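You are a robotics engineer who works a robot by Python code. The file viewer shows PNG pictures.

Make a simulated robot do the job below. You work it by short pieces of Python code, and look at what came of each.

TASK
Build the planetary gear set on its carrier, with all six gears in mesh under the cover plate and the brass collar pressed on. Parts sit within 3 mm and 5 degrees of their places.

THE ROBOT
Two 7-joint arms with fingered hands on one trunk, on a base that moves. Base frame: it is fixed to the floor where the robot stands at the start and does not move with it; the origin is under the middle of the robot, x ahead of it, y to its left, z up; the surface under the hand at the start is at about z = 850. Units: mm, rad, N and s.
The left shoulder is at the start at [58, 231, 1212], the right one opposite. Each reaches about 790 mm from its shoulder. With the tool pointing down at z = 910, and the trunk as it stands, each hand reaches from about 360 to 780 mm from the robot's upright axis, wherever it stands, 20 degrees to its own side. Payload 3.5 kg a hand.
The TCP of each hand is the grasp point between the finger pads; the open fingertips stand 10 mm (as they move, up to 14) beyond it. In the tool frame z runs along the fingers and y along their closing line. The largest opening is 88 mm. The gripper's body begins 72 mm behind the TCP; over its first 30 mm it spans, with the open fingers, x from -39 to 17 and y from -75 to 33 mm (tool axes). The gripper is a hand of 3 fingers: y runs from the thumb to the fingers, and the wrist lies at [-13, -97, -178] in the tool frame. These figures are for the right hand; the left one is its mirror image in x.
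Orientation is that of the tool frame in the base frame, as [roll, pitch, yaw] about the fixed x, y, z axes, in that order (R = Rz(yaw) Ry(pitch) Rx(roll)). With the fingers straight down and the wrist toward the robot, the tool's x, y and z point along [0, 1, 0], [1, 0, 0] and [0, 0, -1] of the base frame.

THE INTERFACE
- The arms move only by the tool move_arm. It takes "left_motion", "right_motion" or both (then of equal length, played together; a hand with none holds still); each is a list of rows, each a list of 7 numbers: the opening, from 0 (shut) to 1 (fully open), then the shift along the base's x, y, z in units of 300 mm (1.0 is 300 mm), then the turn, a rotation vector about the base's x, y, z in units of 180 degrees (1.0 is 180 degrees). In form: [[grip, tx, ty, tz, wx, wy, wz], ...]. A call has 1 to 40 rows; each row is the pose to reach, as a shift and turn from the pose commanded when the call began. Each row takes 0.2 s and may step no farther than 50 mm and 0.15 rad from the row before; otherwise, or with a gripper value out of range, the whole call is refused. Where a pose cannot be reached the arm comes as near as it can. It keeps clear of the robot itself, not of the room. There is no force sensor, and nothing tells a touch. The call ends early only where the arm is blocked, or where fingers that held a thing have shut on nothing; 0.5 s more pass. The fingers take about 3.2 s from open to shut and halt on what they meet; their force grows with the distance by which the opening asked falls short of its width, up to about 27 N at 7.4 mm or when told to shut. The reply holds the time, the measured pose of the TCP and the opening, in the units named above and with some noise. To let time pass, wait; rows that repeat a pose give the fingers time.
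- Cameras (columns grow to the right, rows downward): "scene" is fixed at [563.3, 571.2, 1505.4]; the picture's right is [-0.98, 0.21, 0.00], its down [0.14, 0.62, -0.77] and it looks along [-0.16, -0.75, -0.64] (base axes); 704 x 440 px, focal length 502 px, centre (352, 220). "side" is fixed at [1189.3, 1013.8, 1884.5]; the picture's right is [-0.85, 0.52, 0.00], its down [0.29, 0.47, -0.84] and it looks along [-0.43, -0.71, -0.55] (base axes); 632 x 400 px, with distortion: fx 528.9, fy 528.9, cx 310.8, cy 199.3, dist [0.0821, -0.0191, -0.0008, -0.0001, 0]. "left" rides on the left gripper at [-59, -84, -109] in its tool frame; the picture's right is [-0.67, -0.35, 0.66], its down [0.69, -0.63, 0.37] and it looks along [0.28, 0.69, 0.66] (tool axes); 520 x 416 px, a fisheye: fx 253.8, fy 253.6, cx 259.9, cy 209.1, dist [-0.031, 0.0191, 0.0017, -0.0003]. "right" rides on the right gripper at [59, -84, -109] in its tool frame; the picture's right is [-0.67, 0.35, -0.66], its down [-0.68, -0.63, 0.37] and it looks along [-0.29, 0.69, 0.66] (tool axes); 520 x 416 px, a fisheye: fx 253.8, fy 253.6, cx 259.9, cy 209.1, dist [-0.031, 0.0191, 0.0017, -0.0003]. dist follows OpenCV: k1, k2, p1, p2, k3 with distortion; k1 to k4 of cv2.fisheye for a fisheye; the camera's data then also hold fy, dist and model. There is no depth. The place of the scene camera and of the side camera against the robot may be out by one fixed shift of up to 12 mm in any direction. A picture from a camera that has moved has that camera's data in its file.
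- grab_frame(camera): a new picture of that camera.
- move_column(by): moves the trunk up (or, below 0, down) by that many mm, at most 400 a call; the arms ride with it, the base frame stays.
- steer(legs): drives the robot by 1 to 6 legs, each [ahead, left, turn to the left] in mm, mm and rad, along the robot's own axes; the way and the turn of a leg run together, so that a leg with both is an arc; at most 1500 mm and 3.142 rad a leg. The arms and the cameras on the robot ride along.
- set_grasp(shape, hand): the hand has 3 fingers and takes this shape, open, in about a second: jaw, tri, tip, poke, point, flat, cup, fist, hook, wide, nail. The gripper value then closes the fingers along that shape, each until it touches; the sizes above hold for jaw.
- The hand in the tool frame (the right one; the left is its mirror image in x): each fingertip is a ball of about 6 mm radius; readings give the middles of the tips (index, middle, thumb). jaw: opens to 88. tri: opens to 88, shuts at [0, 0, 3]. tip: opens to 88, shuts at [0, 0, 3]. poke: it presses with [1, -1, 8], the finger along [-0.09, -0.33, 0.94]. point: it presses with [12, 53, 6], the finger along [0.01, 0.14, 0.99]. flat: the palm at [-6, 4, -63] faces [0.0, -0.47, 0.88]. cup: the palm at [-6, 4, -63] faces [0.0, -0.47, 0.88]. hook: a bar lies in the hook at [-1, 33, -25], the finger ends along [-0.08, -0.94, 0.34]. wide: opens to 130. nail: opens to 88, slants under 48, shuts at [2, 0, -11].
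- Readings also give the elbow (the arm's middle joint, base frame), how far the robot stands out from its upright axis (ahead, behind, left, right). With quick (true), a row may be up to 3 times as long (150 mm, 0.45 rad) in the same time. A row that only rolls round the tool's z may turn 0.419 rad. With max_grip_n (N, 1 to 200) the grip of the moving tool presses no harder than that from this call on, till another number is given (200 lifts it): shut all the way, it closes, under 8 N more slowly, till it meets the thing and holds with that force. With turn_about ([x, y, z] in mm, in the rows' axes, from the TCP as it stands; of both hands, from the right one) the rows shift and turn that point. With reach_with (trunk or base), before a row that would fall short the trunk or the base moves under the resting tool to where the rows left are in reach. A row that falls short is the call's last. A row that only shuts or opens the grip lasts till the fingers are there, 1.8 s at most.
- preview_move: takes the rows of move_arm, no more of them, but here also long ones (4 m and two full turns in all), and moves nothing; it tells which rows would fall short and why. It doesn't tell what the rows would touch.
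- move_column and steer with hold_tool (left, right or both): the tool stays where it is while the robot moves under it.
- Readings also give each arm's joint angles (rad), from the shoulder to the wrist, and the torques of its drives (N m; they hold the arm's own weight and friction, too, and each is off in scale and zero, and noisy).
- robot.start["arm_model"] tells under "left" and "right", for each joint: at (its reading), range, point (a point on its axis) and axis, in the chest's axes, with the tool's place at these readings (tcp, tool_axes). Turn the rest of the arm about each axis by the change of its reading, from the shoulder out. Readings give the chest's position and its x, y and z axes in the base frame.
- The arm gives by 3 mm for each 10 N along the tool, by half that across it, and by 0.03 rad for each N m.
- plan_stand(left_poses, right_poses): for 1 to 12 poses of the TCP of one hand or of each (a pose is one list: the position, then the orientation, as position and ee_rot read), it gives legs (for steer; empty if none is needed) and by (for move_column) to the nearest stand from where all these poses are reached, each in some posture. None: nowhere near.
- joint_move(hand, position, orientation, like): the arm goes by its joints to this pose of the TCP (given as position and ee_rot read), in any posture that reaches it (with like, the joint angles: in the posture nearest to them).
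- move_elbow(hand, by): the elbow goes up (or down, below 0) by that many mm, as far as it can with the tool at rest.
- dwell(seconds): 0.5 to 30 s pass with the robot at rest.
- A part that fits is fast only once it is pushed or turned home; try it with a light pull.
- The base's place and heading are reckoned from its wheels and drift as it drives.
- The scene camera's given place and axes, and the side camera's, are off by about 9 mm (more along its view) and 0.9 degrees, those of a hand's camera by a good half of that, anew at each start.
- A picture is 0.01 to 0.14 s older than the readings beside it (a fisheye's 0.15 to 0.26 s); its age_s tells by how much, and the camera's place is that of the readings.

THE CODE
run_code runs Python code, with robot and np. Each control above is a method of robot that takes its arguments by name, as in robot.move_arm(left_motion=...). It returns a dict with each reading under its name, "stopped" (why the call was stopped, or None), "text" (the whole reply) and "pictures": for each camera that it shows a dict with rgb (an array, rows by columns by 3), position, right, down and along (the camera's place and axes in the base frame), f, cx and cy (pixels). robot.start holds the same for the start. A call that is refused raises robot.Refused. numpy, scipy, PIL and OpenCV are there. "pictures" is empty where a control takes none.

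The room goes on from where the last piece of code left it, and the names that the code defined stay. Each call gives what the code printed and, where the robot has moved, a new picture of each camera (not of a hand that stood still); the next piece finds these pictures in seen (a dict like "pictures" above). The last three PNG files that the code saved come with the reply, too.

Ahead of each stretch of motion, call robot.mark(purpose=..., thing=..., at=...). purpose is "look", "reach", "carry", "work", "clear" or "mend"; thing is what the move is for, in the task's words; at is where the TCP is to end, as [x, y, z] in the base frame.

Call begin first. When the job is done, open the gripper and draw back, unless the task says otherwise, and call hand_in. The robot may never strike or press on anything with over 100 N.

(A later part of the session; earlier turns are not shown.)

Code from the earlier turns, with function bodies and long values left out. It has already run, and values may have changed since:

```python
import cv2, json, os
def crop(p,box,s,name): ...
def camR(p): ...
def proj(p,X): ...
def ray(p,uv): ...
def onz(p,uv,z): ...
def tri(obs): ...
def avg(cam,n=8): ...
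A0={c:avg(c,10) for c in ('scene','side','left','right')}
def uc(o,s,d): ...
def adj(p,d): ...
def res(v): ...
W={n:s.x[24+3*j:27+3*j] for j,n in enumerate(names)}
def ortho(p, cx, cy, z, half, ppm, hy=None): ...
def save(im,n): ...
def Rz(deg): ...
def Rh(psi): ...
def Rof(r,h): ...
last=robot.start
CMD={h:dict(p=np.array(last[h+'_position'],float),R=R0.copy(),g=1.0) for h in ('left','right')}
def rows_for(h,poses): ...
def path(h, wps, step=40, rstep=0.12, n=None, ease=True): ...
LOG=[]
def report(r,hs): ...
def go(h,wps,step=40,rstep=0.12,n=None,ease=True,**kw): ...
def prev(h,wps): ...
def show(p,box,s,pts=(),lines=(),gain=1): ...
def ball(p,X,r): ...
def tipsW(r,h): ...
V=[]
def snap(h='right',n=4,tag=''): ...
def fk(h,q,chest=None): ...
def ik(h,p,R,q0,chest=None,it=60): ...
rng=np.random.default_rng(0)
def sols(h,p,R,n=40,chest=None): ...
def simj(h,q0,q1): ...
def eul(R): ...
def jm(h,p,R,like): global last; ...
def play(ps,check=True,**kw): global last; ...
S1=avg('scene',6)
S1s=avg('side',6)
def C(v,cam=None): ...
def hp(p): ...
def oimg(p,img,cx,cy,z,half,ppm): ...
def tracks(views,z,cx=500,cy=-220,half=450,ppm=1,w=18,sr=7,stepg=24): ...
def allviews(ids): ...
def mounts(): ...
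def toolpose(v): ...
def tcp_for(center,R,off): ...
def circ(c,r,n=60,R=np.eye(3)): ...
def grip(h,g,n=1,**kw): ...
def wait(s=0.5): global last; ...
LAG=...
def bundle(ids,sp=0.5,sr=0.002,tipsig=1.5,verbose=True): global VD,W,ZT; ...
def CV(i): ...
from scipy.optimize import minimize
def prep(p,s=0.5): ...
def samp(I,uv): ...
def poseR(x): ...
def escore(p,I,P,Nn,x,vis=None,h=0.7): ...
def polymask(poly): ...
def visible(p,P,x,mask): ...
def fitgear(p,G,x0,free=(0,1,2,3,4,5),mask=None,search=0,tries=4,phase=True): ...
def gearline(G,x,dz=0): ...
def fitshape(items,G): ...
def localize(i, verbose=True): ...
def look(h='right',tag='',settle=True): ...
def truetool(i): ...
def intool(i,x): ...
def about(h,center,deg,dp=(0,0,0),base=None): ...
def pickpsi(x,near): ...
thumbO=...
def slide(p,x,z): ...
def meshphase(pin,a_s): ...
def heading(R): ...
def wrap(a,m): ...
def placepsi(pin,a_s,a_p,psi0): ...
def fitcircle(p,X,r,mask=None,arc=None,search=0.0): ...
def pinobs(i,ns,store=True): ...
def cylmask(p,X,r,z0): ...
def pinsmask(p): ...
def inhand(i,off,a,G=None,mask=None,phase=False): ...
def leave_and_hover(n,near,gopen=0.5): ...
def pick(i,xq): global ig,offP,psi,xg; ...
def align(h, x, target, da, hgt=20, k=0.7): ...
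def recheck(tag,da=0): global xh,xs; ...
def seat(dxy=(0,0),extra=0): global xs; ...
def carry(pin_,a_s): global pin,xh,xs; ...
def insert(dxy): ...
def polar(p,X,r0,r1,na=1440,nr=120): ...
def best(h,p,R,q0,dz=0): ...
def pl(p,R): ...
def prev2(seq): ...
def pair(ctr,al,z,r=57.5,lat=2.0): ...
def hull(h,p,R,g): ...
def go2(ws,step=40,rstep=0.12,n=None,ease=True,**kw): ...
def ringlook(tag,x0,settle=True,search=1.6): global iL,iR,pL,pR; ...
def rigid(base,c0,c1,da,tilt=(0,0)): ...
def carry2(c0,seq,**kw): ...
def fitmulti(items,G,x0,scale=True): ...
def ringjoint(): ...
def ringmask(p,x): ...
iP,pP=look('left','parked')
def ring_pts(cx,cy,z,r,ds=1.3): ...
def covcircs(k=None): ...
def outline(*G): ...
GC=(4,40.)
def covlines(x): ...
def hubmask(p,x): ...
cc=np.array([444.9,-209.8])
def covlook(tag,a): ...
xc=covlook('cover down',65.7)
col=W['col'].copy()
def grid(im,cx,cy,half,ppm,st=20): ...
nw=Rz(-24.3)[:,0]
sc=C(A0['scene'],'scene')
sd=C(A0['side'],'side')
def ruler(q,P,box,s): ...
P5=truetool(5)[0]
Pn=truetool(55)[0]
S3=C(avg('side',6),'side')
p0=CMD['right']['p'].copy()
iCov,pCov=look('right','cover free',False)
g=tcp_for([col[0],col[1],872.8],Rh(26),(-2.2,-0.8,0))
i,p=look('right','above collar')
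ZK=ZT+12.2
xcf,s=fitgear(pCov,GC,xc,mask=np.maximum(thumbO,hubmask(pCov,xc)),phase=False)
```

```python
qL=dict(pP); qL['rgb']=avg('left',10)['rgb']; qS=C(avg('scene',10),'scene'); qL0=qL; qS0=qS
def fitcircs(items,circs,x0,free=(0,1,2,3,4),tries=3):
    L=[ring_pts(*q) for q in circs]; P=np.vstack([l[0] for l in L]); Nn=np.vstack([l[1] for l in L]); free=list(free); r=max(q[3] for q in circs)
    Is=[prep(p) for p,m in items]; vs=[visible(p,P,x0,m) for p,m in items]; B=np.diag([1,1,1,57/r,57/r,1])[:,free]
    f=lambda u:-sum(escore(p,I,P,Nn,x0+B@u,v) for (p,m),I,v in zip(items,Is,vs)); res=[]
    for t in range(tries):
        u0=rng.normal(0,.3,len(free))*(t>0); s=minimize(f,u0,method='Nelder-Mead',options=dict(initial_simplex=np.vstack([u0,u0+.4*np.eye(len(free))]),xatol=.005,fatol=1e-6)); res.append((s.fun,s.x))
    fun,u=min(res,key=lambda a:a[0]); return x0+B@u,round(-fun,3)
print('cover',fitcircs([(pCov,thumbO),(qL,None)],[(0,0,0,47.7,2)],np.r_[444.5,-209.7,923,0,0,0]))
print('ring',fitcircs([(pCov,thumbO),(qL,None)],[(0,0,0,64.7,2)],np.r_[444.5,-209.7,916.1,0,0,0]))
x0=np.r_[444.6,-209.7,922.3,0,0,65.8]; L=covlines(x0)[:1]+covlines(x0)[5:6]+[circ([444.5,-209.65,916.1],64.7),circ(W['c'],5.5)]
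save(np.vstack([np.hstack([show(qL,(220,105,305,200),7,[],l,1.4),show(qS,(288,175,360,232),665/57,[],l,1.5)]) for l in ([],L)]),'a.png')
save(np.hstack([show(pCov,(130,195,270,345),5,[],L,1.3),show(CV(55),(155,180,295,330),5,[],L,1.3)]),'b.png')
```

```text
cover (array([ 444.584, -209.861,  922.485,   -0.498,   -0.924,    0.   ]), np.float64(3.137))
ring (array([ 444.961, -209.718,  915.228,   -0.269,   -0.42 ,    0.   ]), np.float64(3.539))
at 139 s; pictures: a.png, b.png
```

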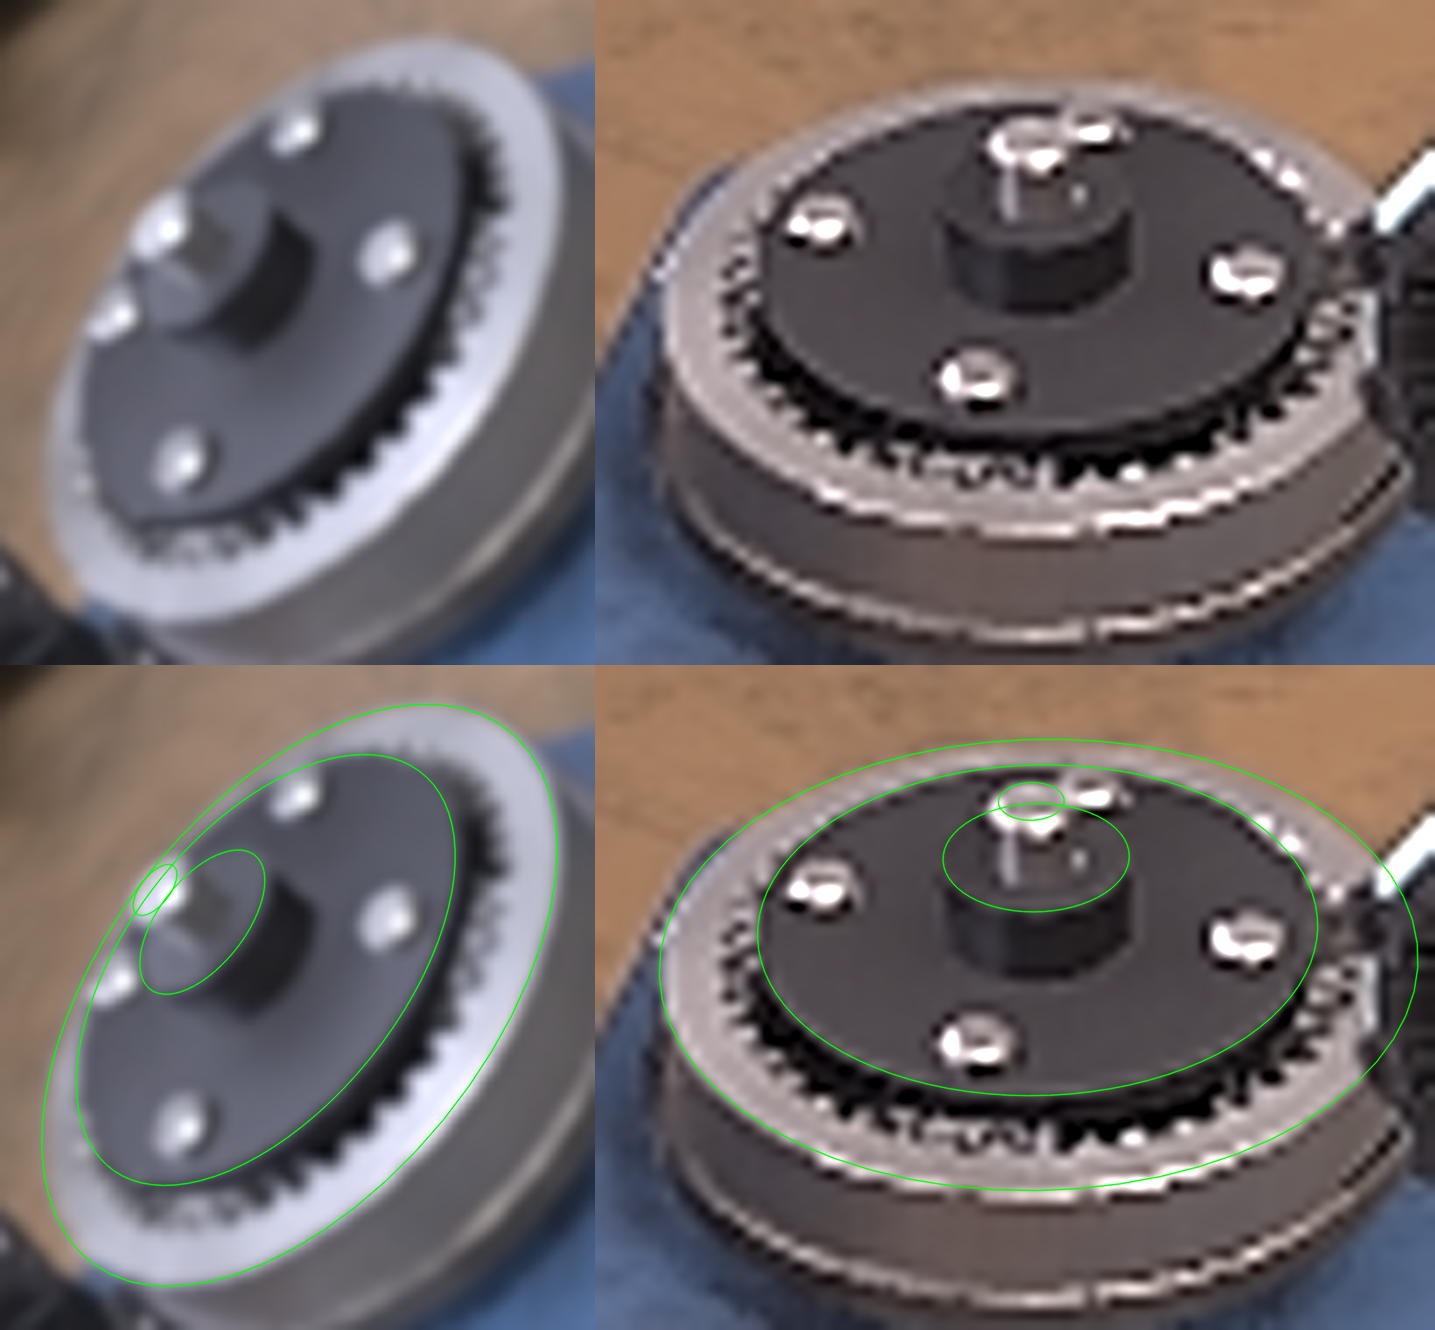

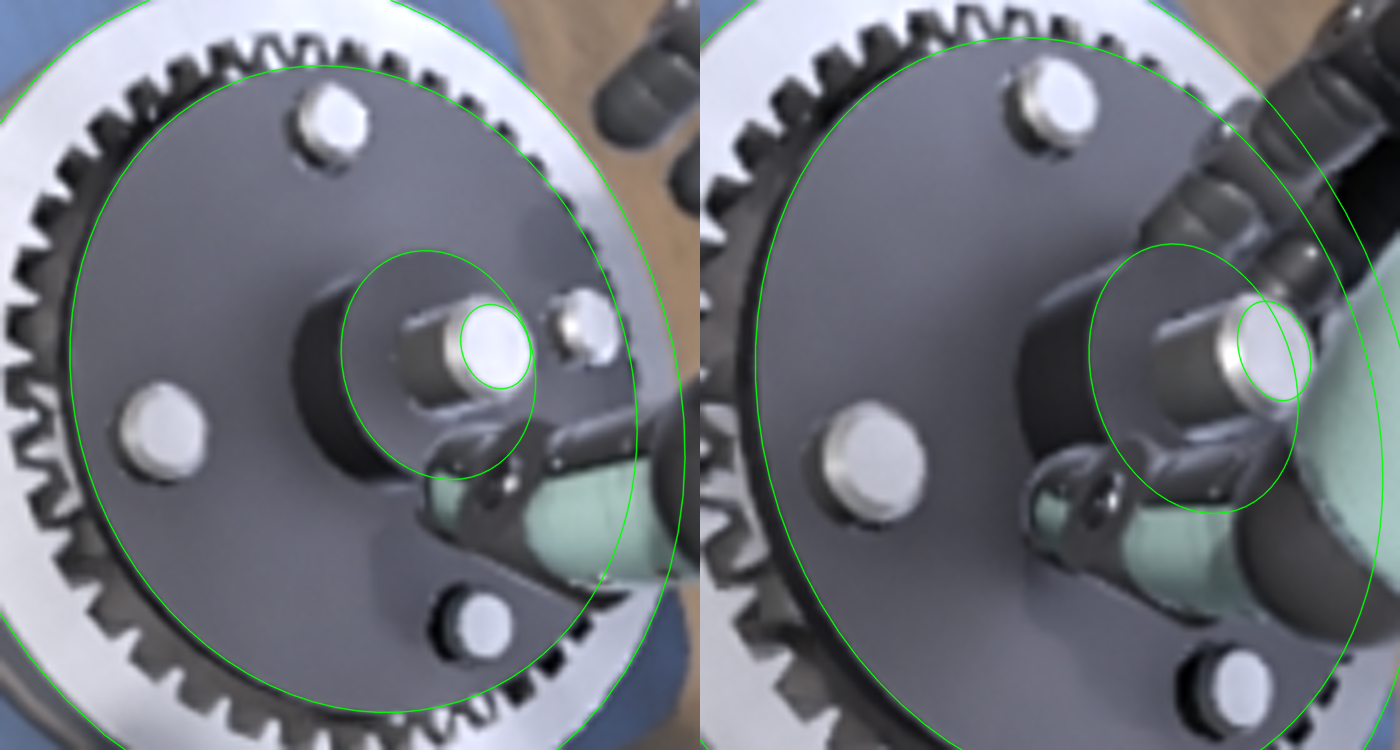

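```python
col=np.array([655.0,-378.7,ZK])
g=tcp_for([col[0],col[1],872.9],Rh(26),(-2.2,-0.6,0))-[-1.2,0.9,0]
robot.mark(purpose='reach',thing='brass collar',at=list(g))
go('right',[(g+[0,0,16],26,0.48),(g,26,0.48)],step=9)
grip('right',0.0,max_grip_n=22)
ig,pg=look('right','collar gripped',False)
thumbK=polymask([[(220,280),(228,264),(245,262),(249,267),(258,265),(270,262),(272,251),(290,226),(330,200),(400,280),(305,306),(280,312),(245,307),(222,293)]])
X,r_,s=fitcircle(pg,col,14,thumbK,search=2.5); print(X,r_,s); offK=intool(ig,X); print(offK)
save(show(pg,(205,205,305,305),9,[],[circ(X,14),circ(X-[0,0,12],14)],1.5),'a.png')
```

```text
right t 140.5 cmd [ 655.8 -377.4  872.9] err [-0.1  0.9  0.7] rerr deg [-0.04  0.08  0.08] w 43.4 tips [[4.8, 27.0, 3.1], [-9.0, 27.7, 3.1], [0.9, -28.0, 1.8]] tq [13.12, 9.73, 3.6, 3.19, 0.11, 0.41, 0.09] stopped None
  q [0.953, 0.763, -0.4, 0.789, 1.567, -1.201, -0.258] elbow [286.8, -395.3, 1070.1]
right t 142.2 cmd [ 655.8 -377.4  872.9] err [-0.2  0.9  0.9] rerr deg [-0.04  0.08  0.02] w 19.5 tips [[4.9, 14.6, 2.7], [-10.5, 15.3, 2.5], [-0.2, -17.6, 2.2]] tq [13.25, 9.11, 3.62, 2.81, 0.1, 0.39, 0.03] stopped None
  q [0.953, 0.764, -0.4, 0.791, 1.567, -1.201, -0.257] elbow [284.6, -400.7, 1067.5]
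view 58 collar gripped cam in tool [  57.08  -84.03 -108.27] [0. 0. 0.]
loc 58 51 [-0.78  0.38  0.45] [ 0.8 -2.6  0.9] med px 0.07
  tool-cmd [-1.29  0.81  0.32] [0.11 0.08 0.19]
[ 657.093 -378.41   874.366] 13.787772621837373 1.5105773210525513
[-2.814  1.517 -1.151]
at 142 s; pictures: scene, right, side, a.png
```

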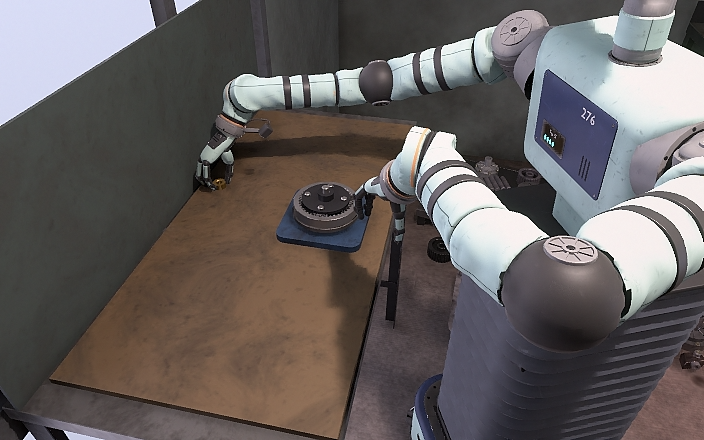

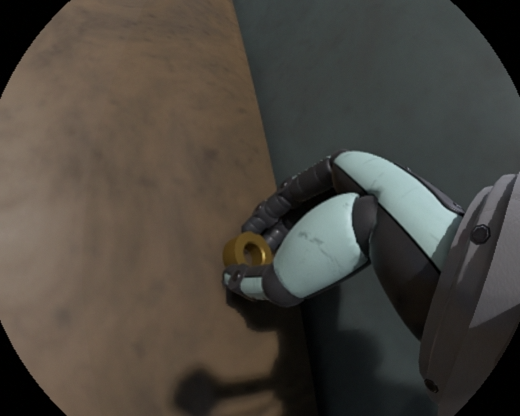

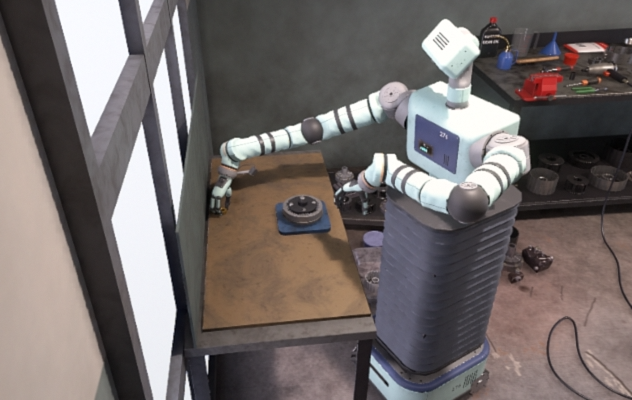

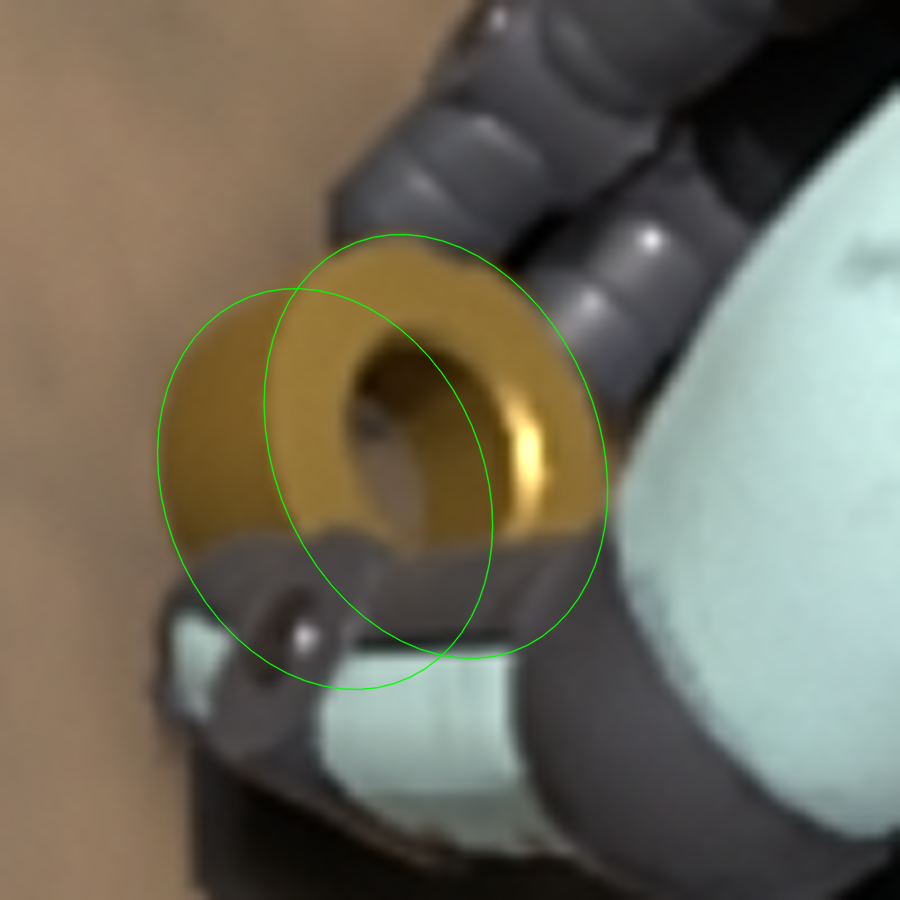

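```python
t=tcp_for(np.r_[cc,966.5],Rh(26),offK)-[0.6,-0.6,0.5]; p0=CMD['right']['p']; u=(t-p0)*[1,1,0]; u/=np.linalg.norm(u)
robot.mark(purpose='carry',thing='brass collar',at=list(t-[0,0,10]))
go('right',[(p0+u*3+[0,0,25],None,0),(p0+u*60+[0,0,85],None,0),(t-u*50+[0,0,22],None,0),(t-u*2+[0,0,13],None,0),(t,None,0)],step=28)
def colsil(p,x,h=12,r=13.9):
    R=poseR(x); return [circ(x[:3],r,60,R),circ(x[:3]+R@[0,0,-h],r,60,R)]
def collook(tag,settle=True,y=None,m=None):
    global qL,qS,pK,iK
    iK,pK=look('right',tag,settle); P_,Q_=truetool(iK); y=np.r_[P_+Q_@offK,0,0,0] if y is None else np.array(y,float); m=thumbK if m is None else m
    X,r_,s=fitcircle(pK,y[:3],13.9,m,search=2); print('pred',y[:3].round(2),'fit',X.round(2),round(r_,2),round(s,2),'in tool',intool(iK,X).round(2)); x=np.r_[X,0,0,0]
    print('tilt',fitcircs([(pK,m)],[(0,0,0,13.85,1)],x,(0,1,3,4)))
    qL=dict(pP); qL['rgb']=avg('left',8)['rgb']; qS=C(avg('scene',8),'scene'); L=colsil(pK,x); pinl=[circ(W['c'],5.5),circ(np.r_[cc,936.4],15.7)]
    save(np.hstack([show(pK,(185,205,295,315),6,[],L+pinl,1.5),show(pK,(185,205,295,315),6,[],[],1.5)]),'a.png')
    save(np.vstack([np.hstack([show(qL,(210,105,270,165),10,[],l,1.4),show(qS,(305,168,345,208),15,[],l,1.5)]) for l in ([],L+pinl)]),'b.png'); return x
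xk=collook('collar over')
```

```text
right t 145.6 cmd [ 441.7 -207.3  964.8] err [0.8 0.8 1.2] rerr deg [-0.04  0.08  0.02] w 20.2 tips [[4.9, 14.6, 2.7], [-8.6, 14.6, 3.8], [1.6, -18.5, 2.1]] tq [8.28, 8.18, 5.63, 1.17, -0.14, 0.34, 0.01] stopped None
  q [0.646, 1.11, -0.499, 2.238, 1.407, -1.532, 1.04] elbow [196.0, -485.7, 1080.9]
view 59 collar over cam in tool [  58.47  -83.47 -109.57] [0. 0. 0.]
loc 59 109 [ 0.41 -0.8  -0.46] [ 1.8 -2.4 -0.4] med px 0.04
  tool-cmd [0.78 0.83 1.09] [0.08 0.12 0.12]
pred [ 445.08 -208.37  967.08] fit [ 444.43 -208.2   967.08] 13.81 1.94 in tool [-2.37  1.01 -1.15]
tilt (array([ 444.309, -208.277,  967.085,    1.295,   -0.11 ,    0.   ]), np.float64(1.945))
at 146 s; pictures: scene, right, side, a.png, b.png
```

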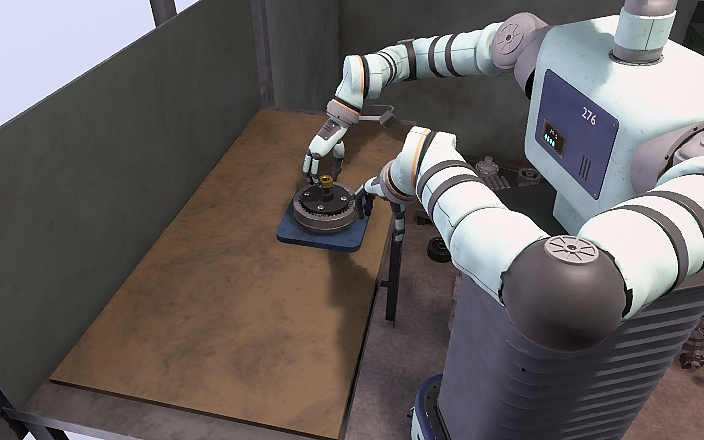

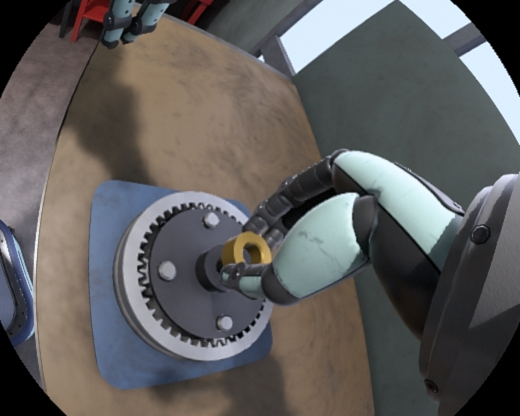

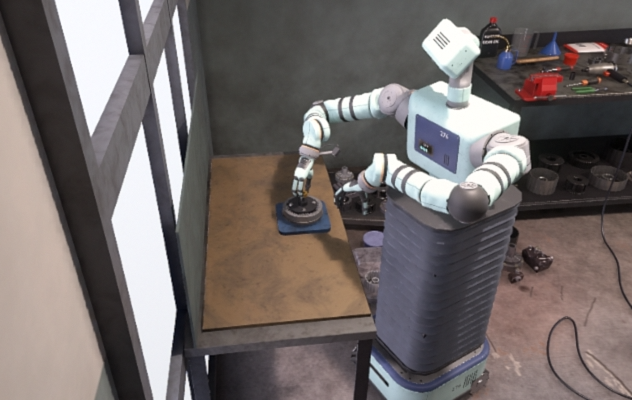

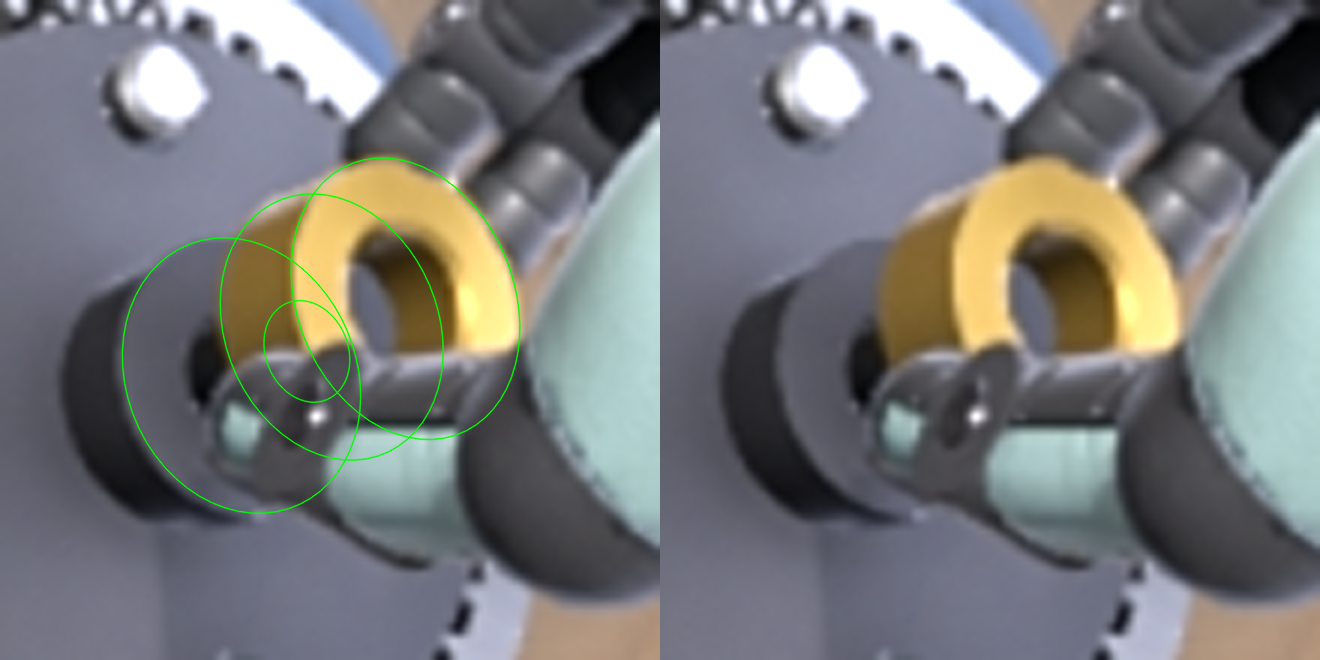

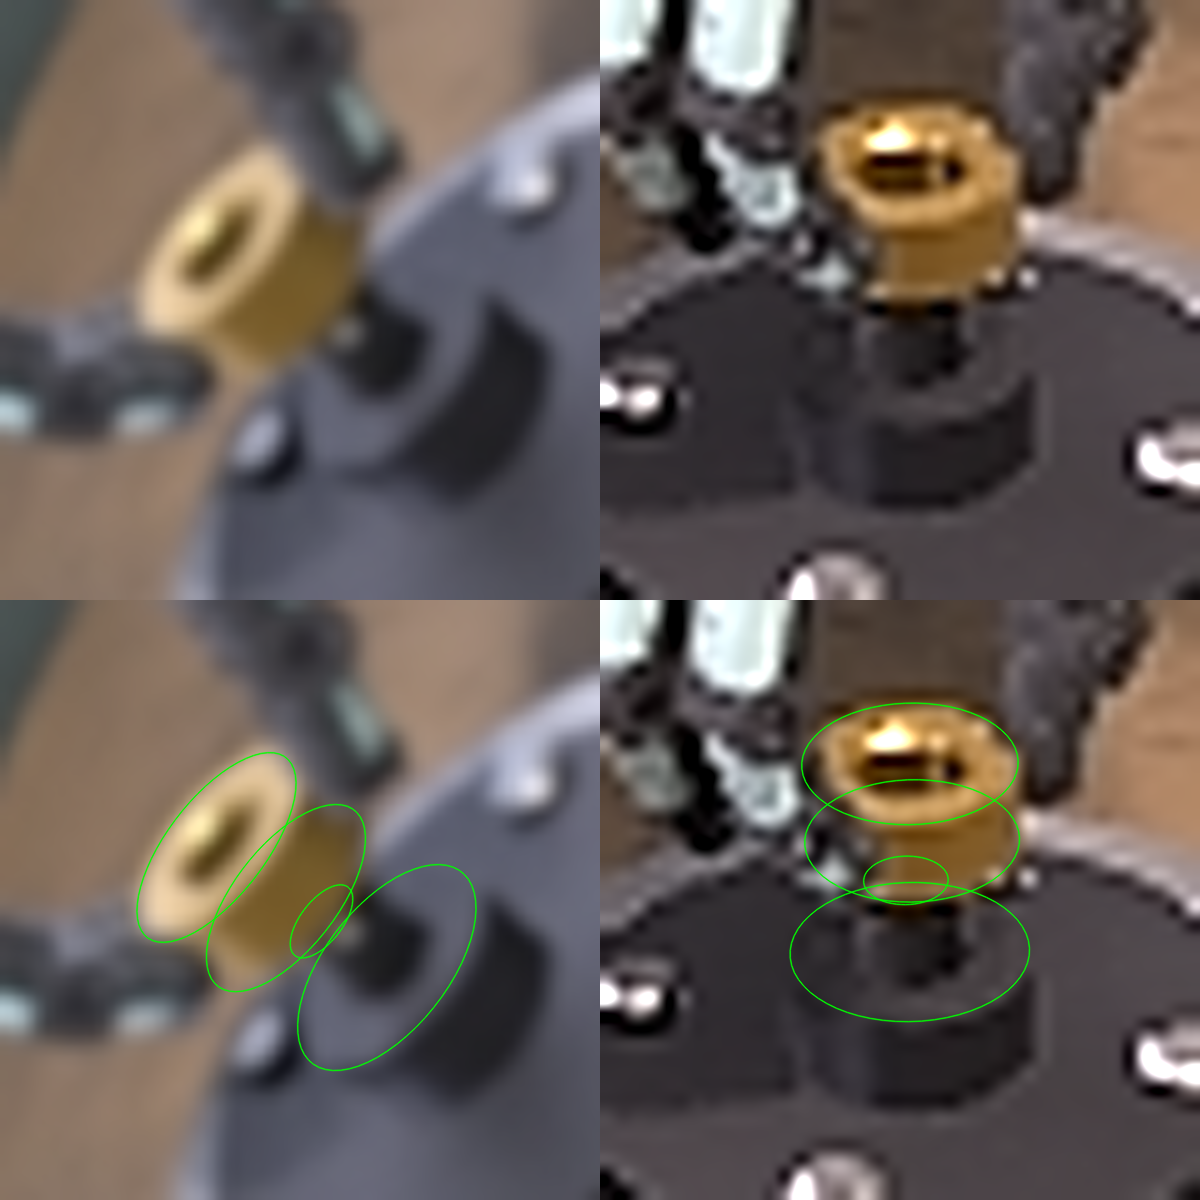

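```python
go('right',[(CMD['right']['p']+[0.45,-1.3,-5.6],None,0)],n=2)
xk=collook('collar near')
```

```text
right t 146.8 cmd [ 442.2 -208.6  959.2] err [1.6 1.6 0.5] rerr deg [-0.04  0.08  0.02] w 20.8 tips [[4.9, 14.6, 2.7], [-8.6, 14.6, 3.8], [1.8, -17.9, 2.0]] tq [8.12, 7.59, 5.33, 1.32, -0.23, 0.3, 0.09] stopped None
  q [0.628, 1.107, -0.499, 2.231, 1.389, -1.517, 1.023] elbow [189.8, -484.4, 1076.4]
view 60 collar near cam in tool [  57.93  -84.4  -110.77] [0. 0. 0.]
loc 60 107 [ 0.2  -1.48 -1.25] [ 0.5 -0.6 -0.6] med px 0.05
  tool-cmd [0.66 0.33 0.56] [0.06 0.14 0.13]
pred [ 445.42 -210.16  960.95] fit [ 444.98 -210.31  960.95] 13.91 1.91 in tool [-2.75  1.06 -1.15]
tilt (array([ 444.94 , -210.219,  960.948,    1.136,   -0.01 ,    0.   ]), np.float64(1.925))
at 147 s; pictures: scene, right, side, a.png, b.png
```

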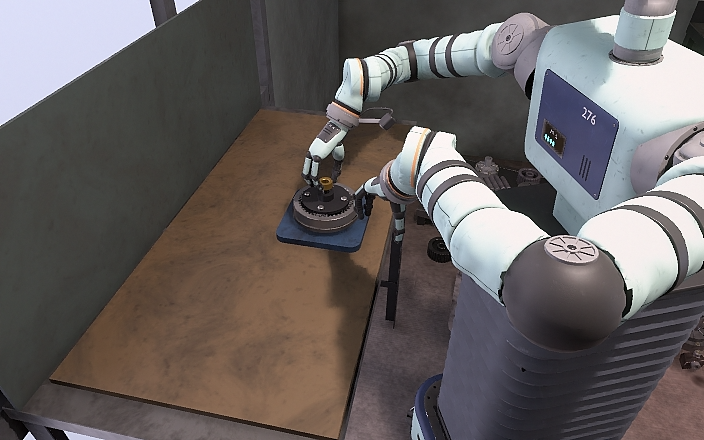

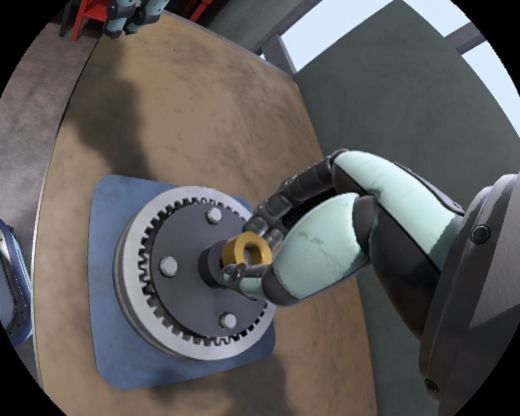

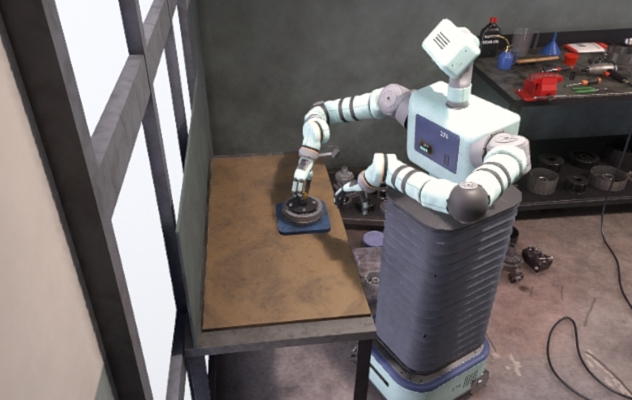

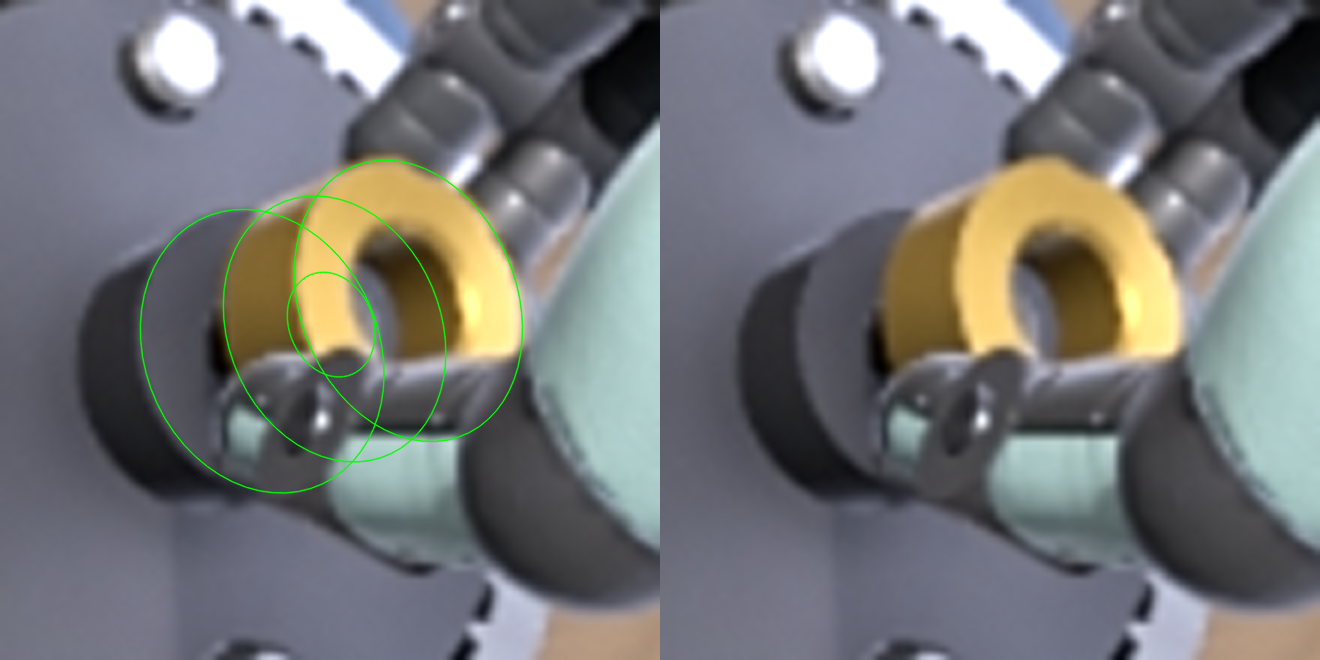

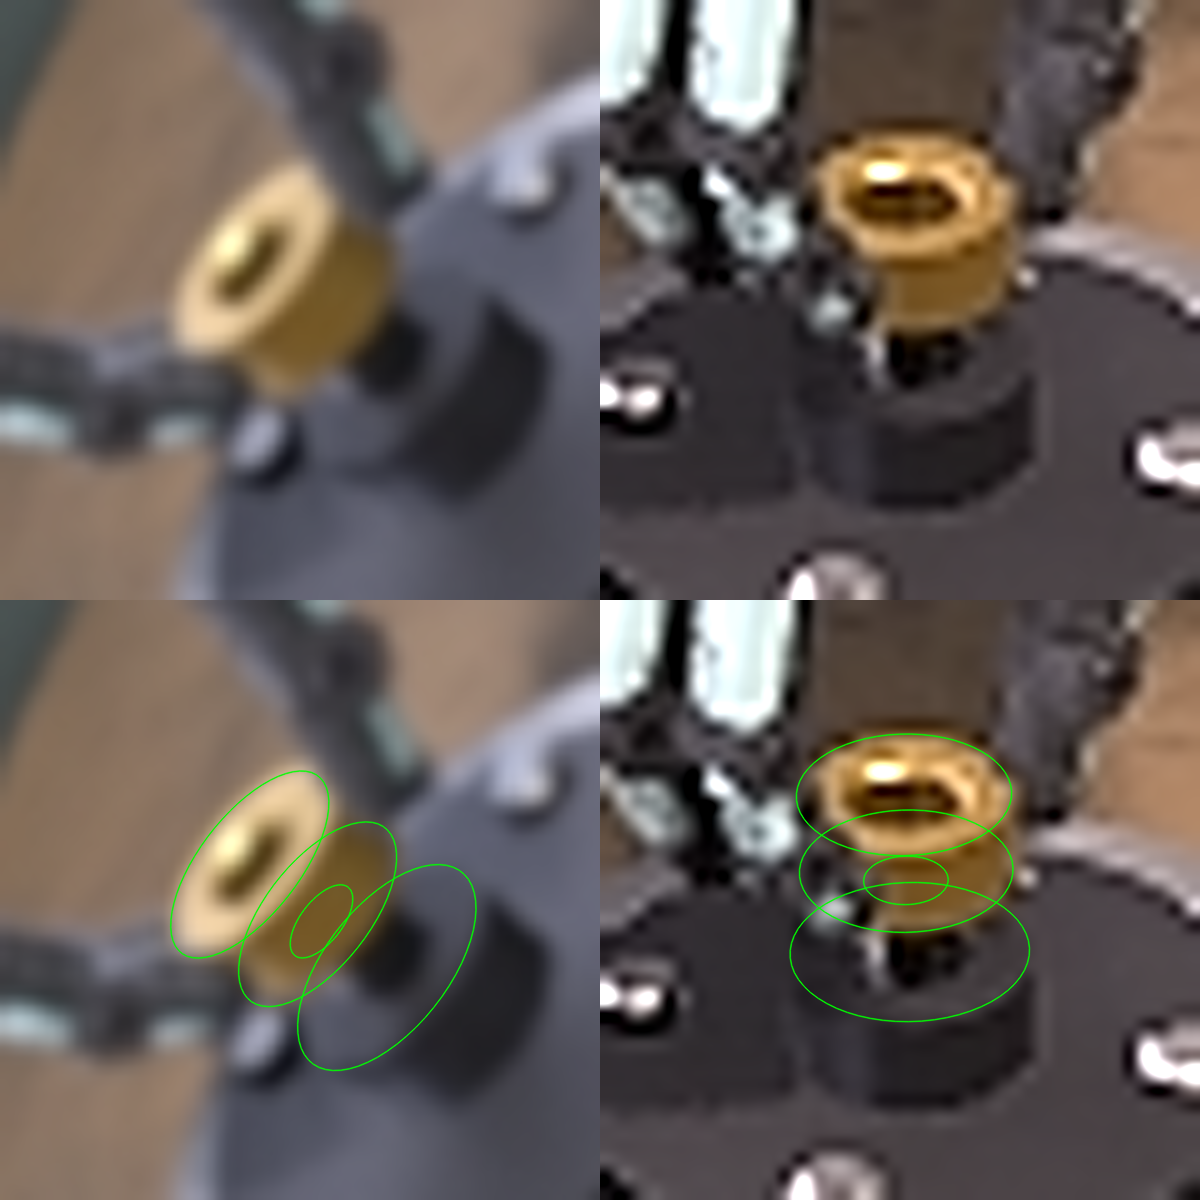

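```python
TQ0=np.mean([LOG[-1][1]['right_joint torques'],LOG[-2][1]['right_joint torques'],last['right_joint torques']],0)
def force(r=None):
    r=r or last; P,Q,pts,axs=fk('right',r['right_joint angles']); J=np.cross(axs,P-pts); w=1/np.array([.5,.5,.3,.3,.1,.1,.05])
    return -np.linalg.lstsq(J/1000*w[:,None],(np.array(r['right_joint torques'])-TQ0)*w,rcond=None)[0]
def onaxis(p,X):
    d=X[:3]-p['position']; t=(cc-p['position'][:2])@d[:2]/(d[:2]@d[:2]); return p['position']+d*t
p0=CMD['right']['p'].copy()
robot.mark(purpose='work',thing='brass collar',at=list(p0+[0,0.3,-12.6]))
go('right',[(p0+[0,0.3,-1.5],None,0),(p0+[0,0.3,-12.6],None,0)],step=2.2,max_grip_n=27); print('F',force())
xk=collook('collar pushed'); print('F',force(),'top on axis',onaxis(pK,xk))
```

```text
right t 149.2 cmd [ 442.2 -208.3  946.6] err [0.3 1.7 2.2] rerr deg [-0.12 -0.02  0.02] w 20.1 tips [[5.3, 14.2, 3.3], [-9.5, 15.6, 3.7], [1.0, -17.4, 1.6]] tq [5.99, 8.37, 3.96, 1.26, 0.2, 0.09, 0.0] stopped None
  q [0.6, 1.091, -0.508, 2.225, 1.346, -1.494, 1.007] elbow [189.0, -483.0, 1067.2]
F [2.295 0.646 3.168]
view 61 collar pushed cam in tool [  57.95  -82.5  -108.87] [0. 0. 0.]
loc 61 105 [ 0.3  -1.24  0.56] [ 1.5 -0.3 -0.8] med px 0.05
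  tool-cmd [-0.24 -0.03  1.35] [0.07 0.04 0.12]
pred [ 444.52 -210.22  949.15] fit [ 445.59 -210.32  949.15] 13.99 1.93 in tool [-3.37  2.43 -1.15]
tilt (array([ 445.665, -210.18 ,  949.149,   -0.959,   -0.033,    0.   ]), np.float64(1.919))
F [0.666 0.047 2.973] top on axis [ 444.842 -210.213  949.959]
at 150 s; pictures: scene, right, side, a.png, b.png
```

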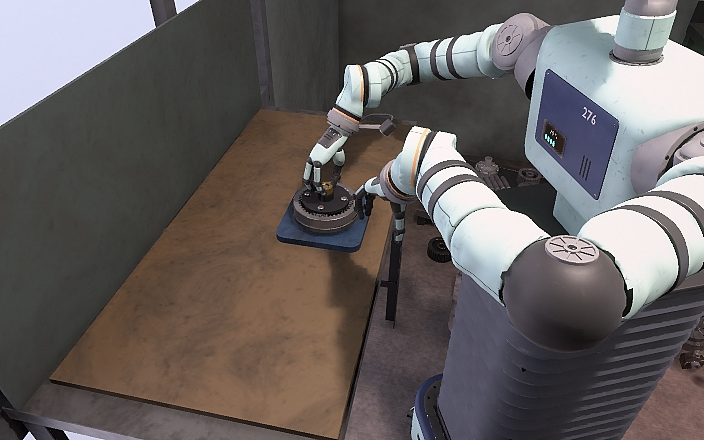

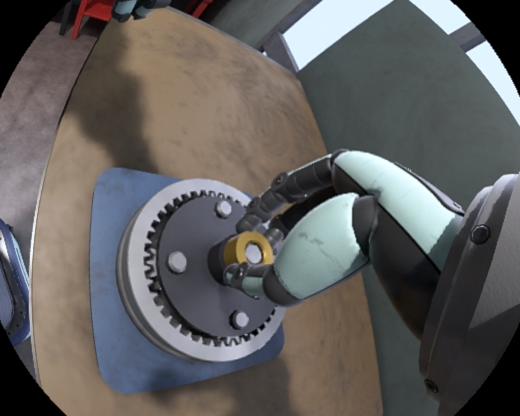

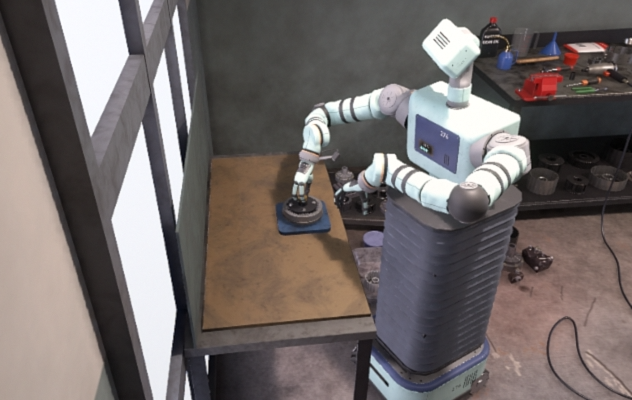

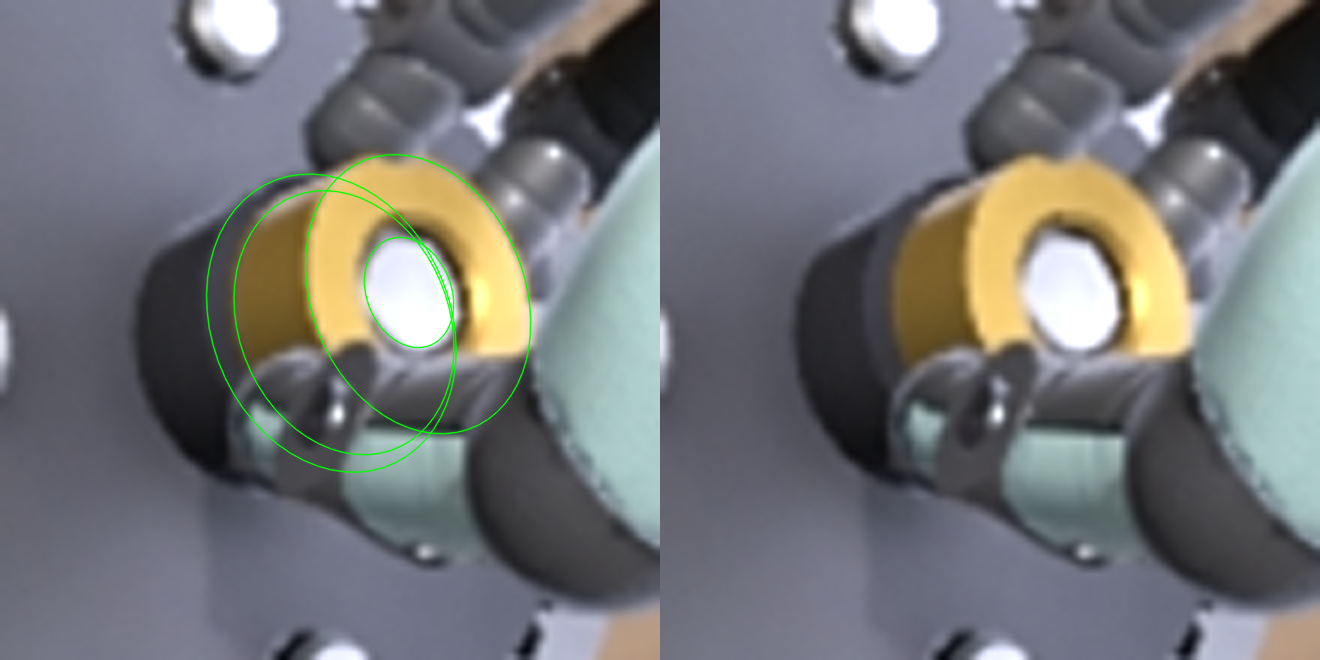

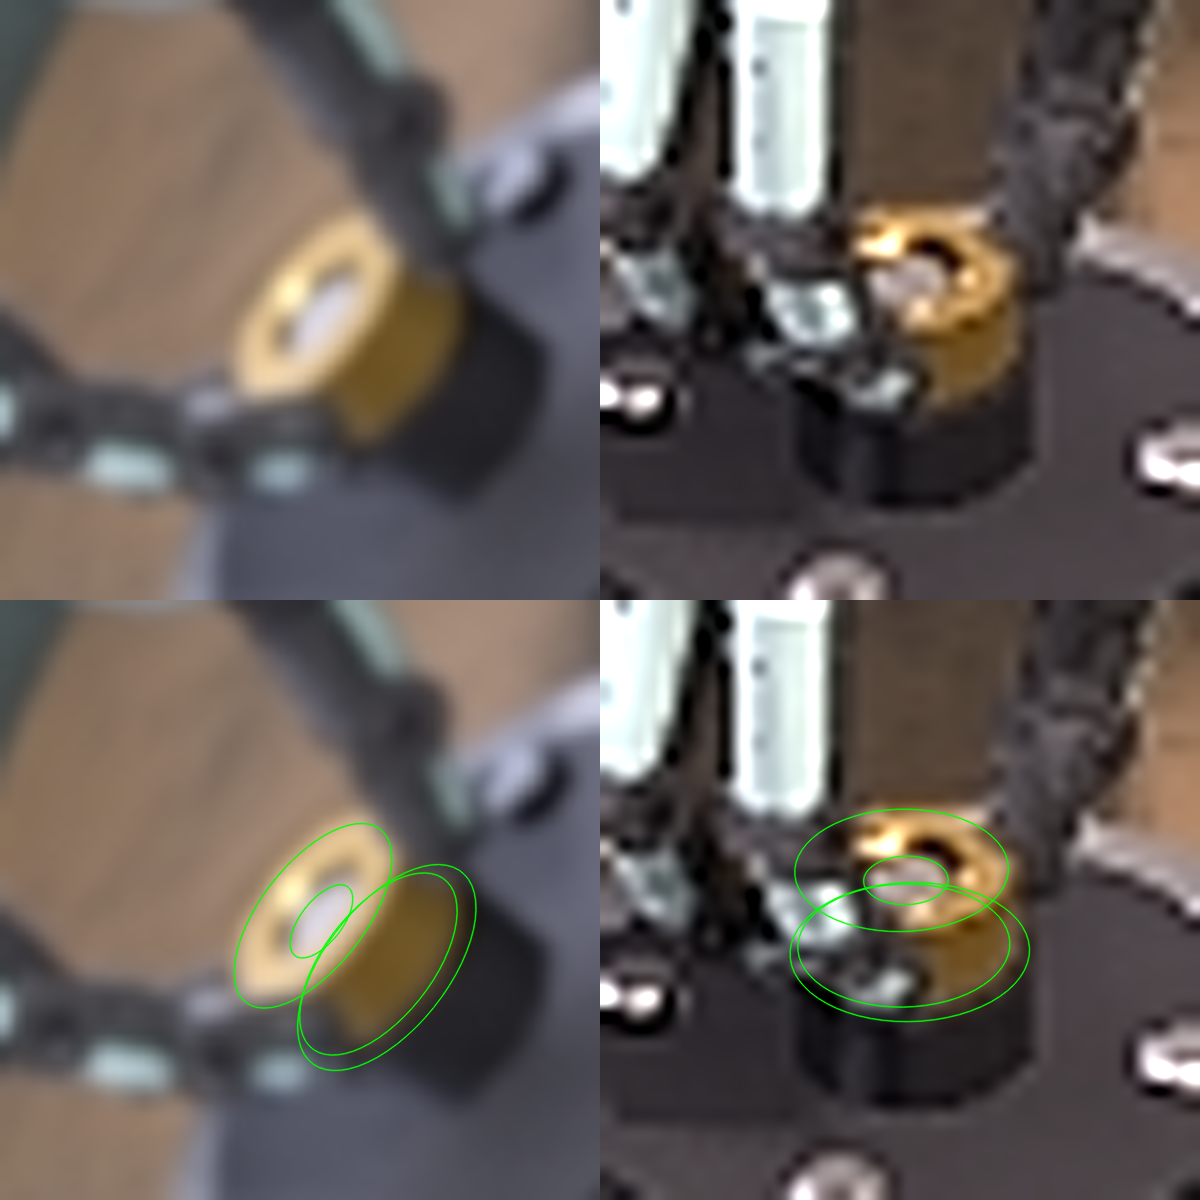

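```python
p0=CMD['right']['p'].copy(); ZNOM=p0[2]
robot.mark(purpose='work',thing='brass collar',at=list(p0+[0,0,-6]))
go('right',[(p0+[0,0,-6],None,0)],step=1.6); print('F',force())
xk=collook('collar pressed',y=np.r_[cc,949,0,0,0]); print('F',force(),'top on axis',onaxis(pK,xk),last['right_fingertips'],last['right_joint torques'])
```

```text
right t 151.2 cmd [ 442.2 -208.3  940.6] err [3.3 6.7 3.2] rerr deg [ 0.12 -0.11  0.42] w 14.5 tips [[3.8, 8.0, 1.0], [-9.2, 12.0, 1.9], [10.4, 6.7, -7.1]] tq [1.57, 12.41, 1.57, -0.35, 0.4, -2.51, -0.29] stopped None
  q [0.595, 1.079, -0.515, 2.222, 1.328, -1.484, 1.0] elbow [187.3, -482.5, 1068.6]
F [11.642 13.39   6.221]
view 62 collar pressed cam in tool [  57.44  -83.12 -109.23] [0.25 0.13 0.75]
loc 62 106 [ 0.43 -0.97 -0.36] [ 0.5 -0.9 -0.9] med px 0.05
  tool-cmd [3.48 6.52 4.37] [ 0.15 -0.26  0.41]
pred [ 444.9 -209.8  949. ] fit [ 443.95 -209.71  949.  ] 13.47 1.46 in tool [-6.32 -4.99 -4.01]
tilt (array([ 441.339, -207.647,  949.   ,   21.262,    7.983,    0.   ]), np.float64(1.811))
F [14.479 14.099  7.911] top on axis [ 444.88  -209.897  947.97 ] [[2.7, 7.5, 2.0], [-7.9, 10.9, 3.3], [10.6, 7.9, -5.7]] [-0.14, 12.61, 0.56, -0.22, 0.85, -2.73, -0.28]
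at 152 s; pictures: scene, right, left, side, a.png, b.png
```

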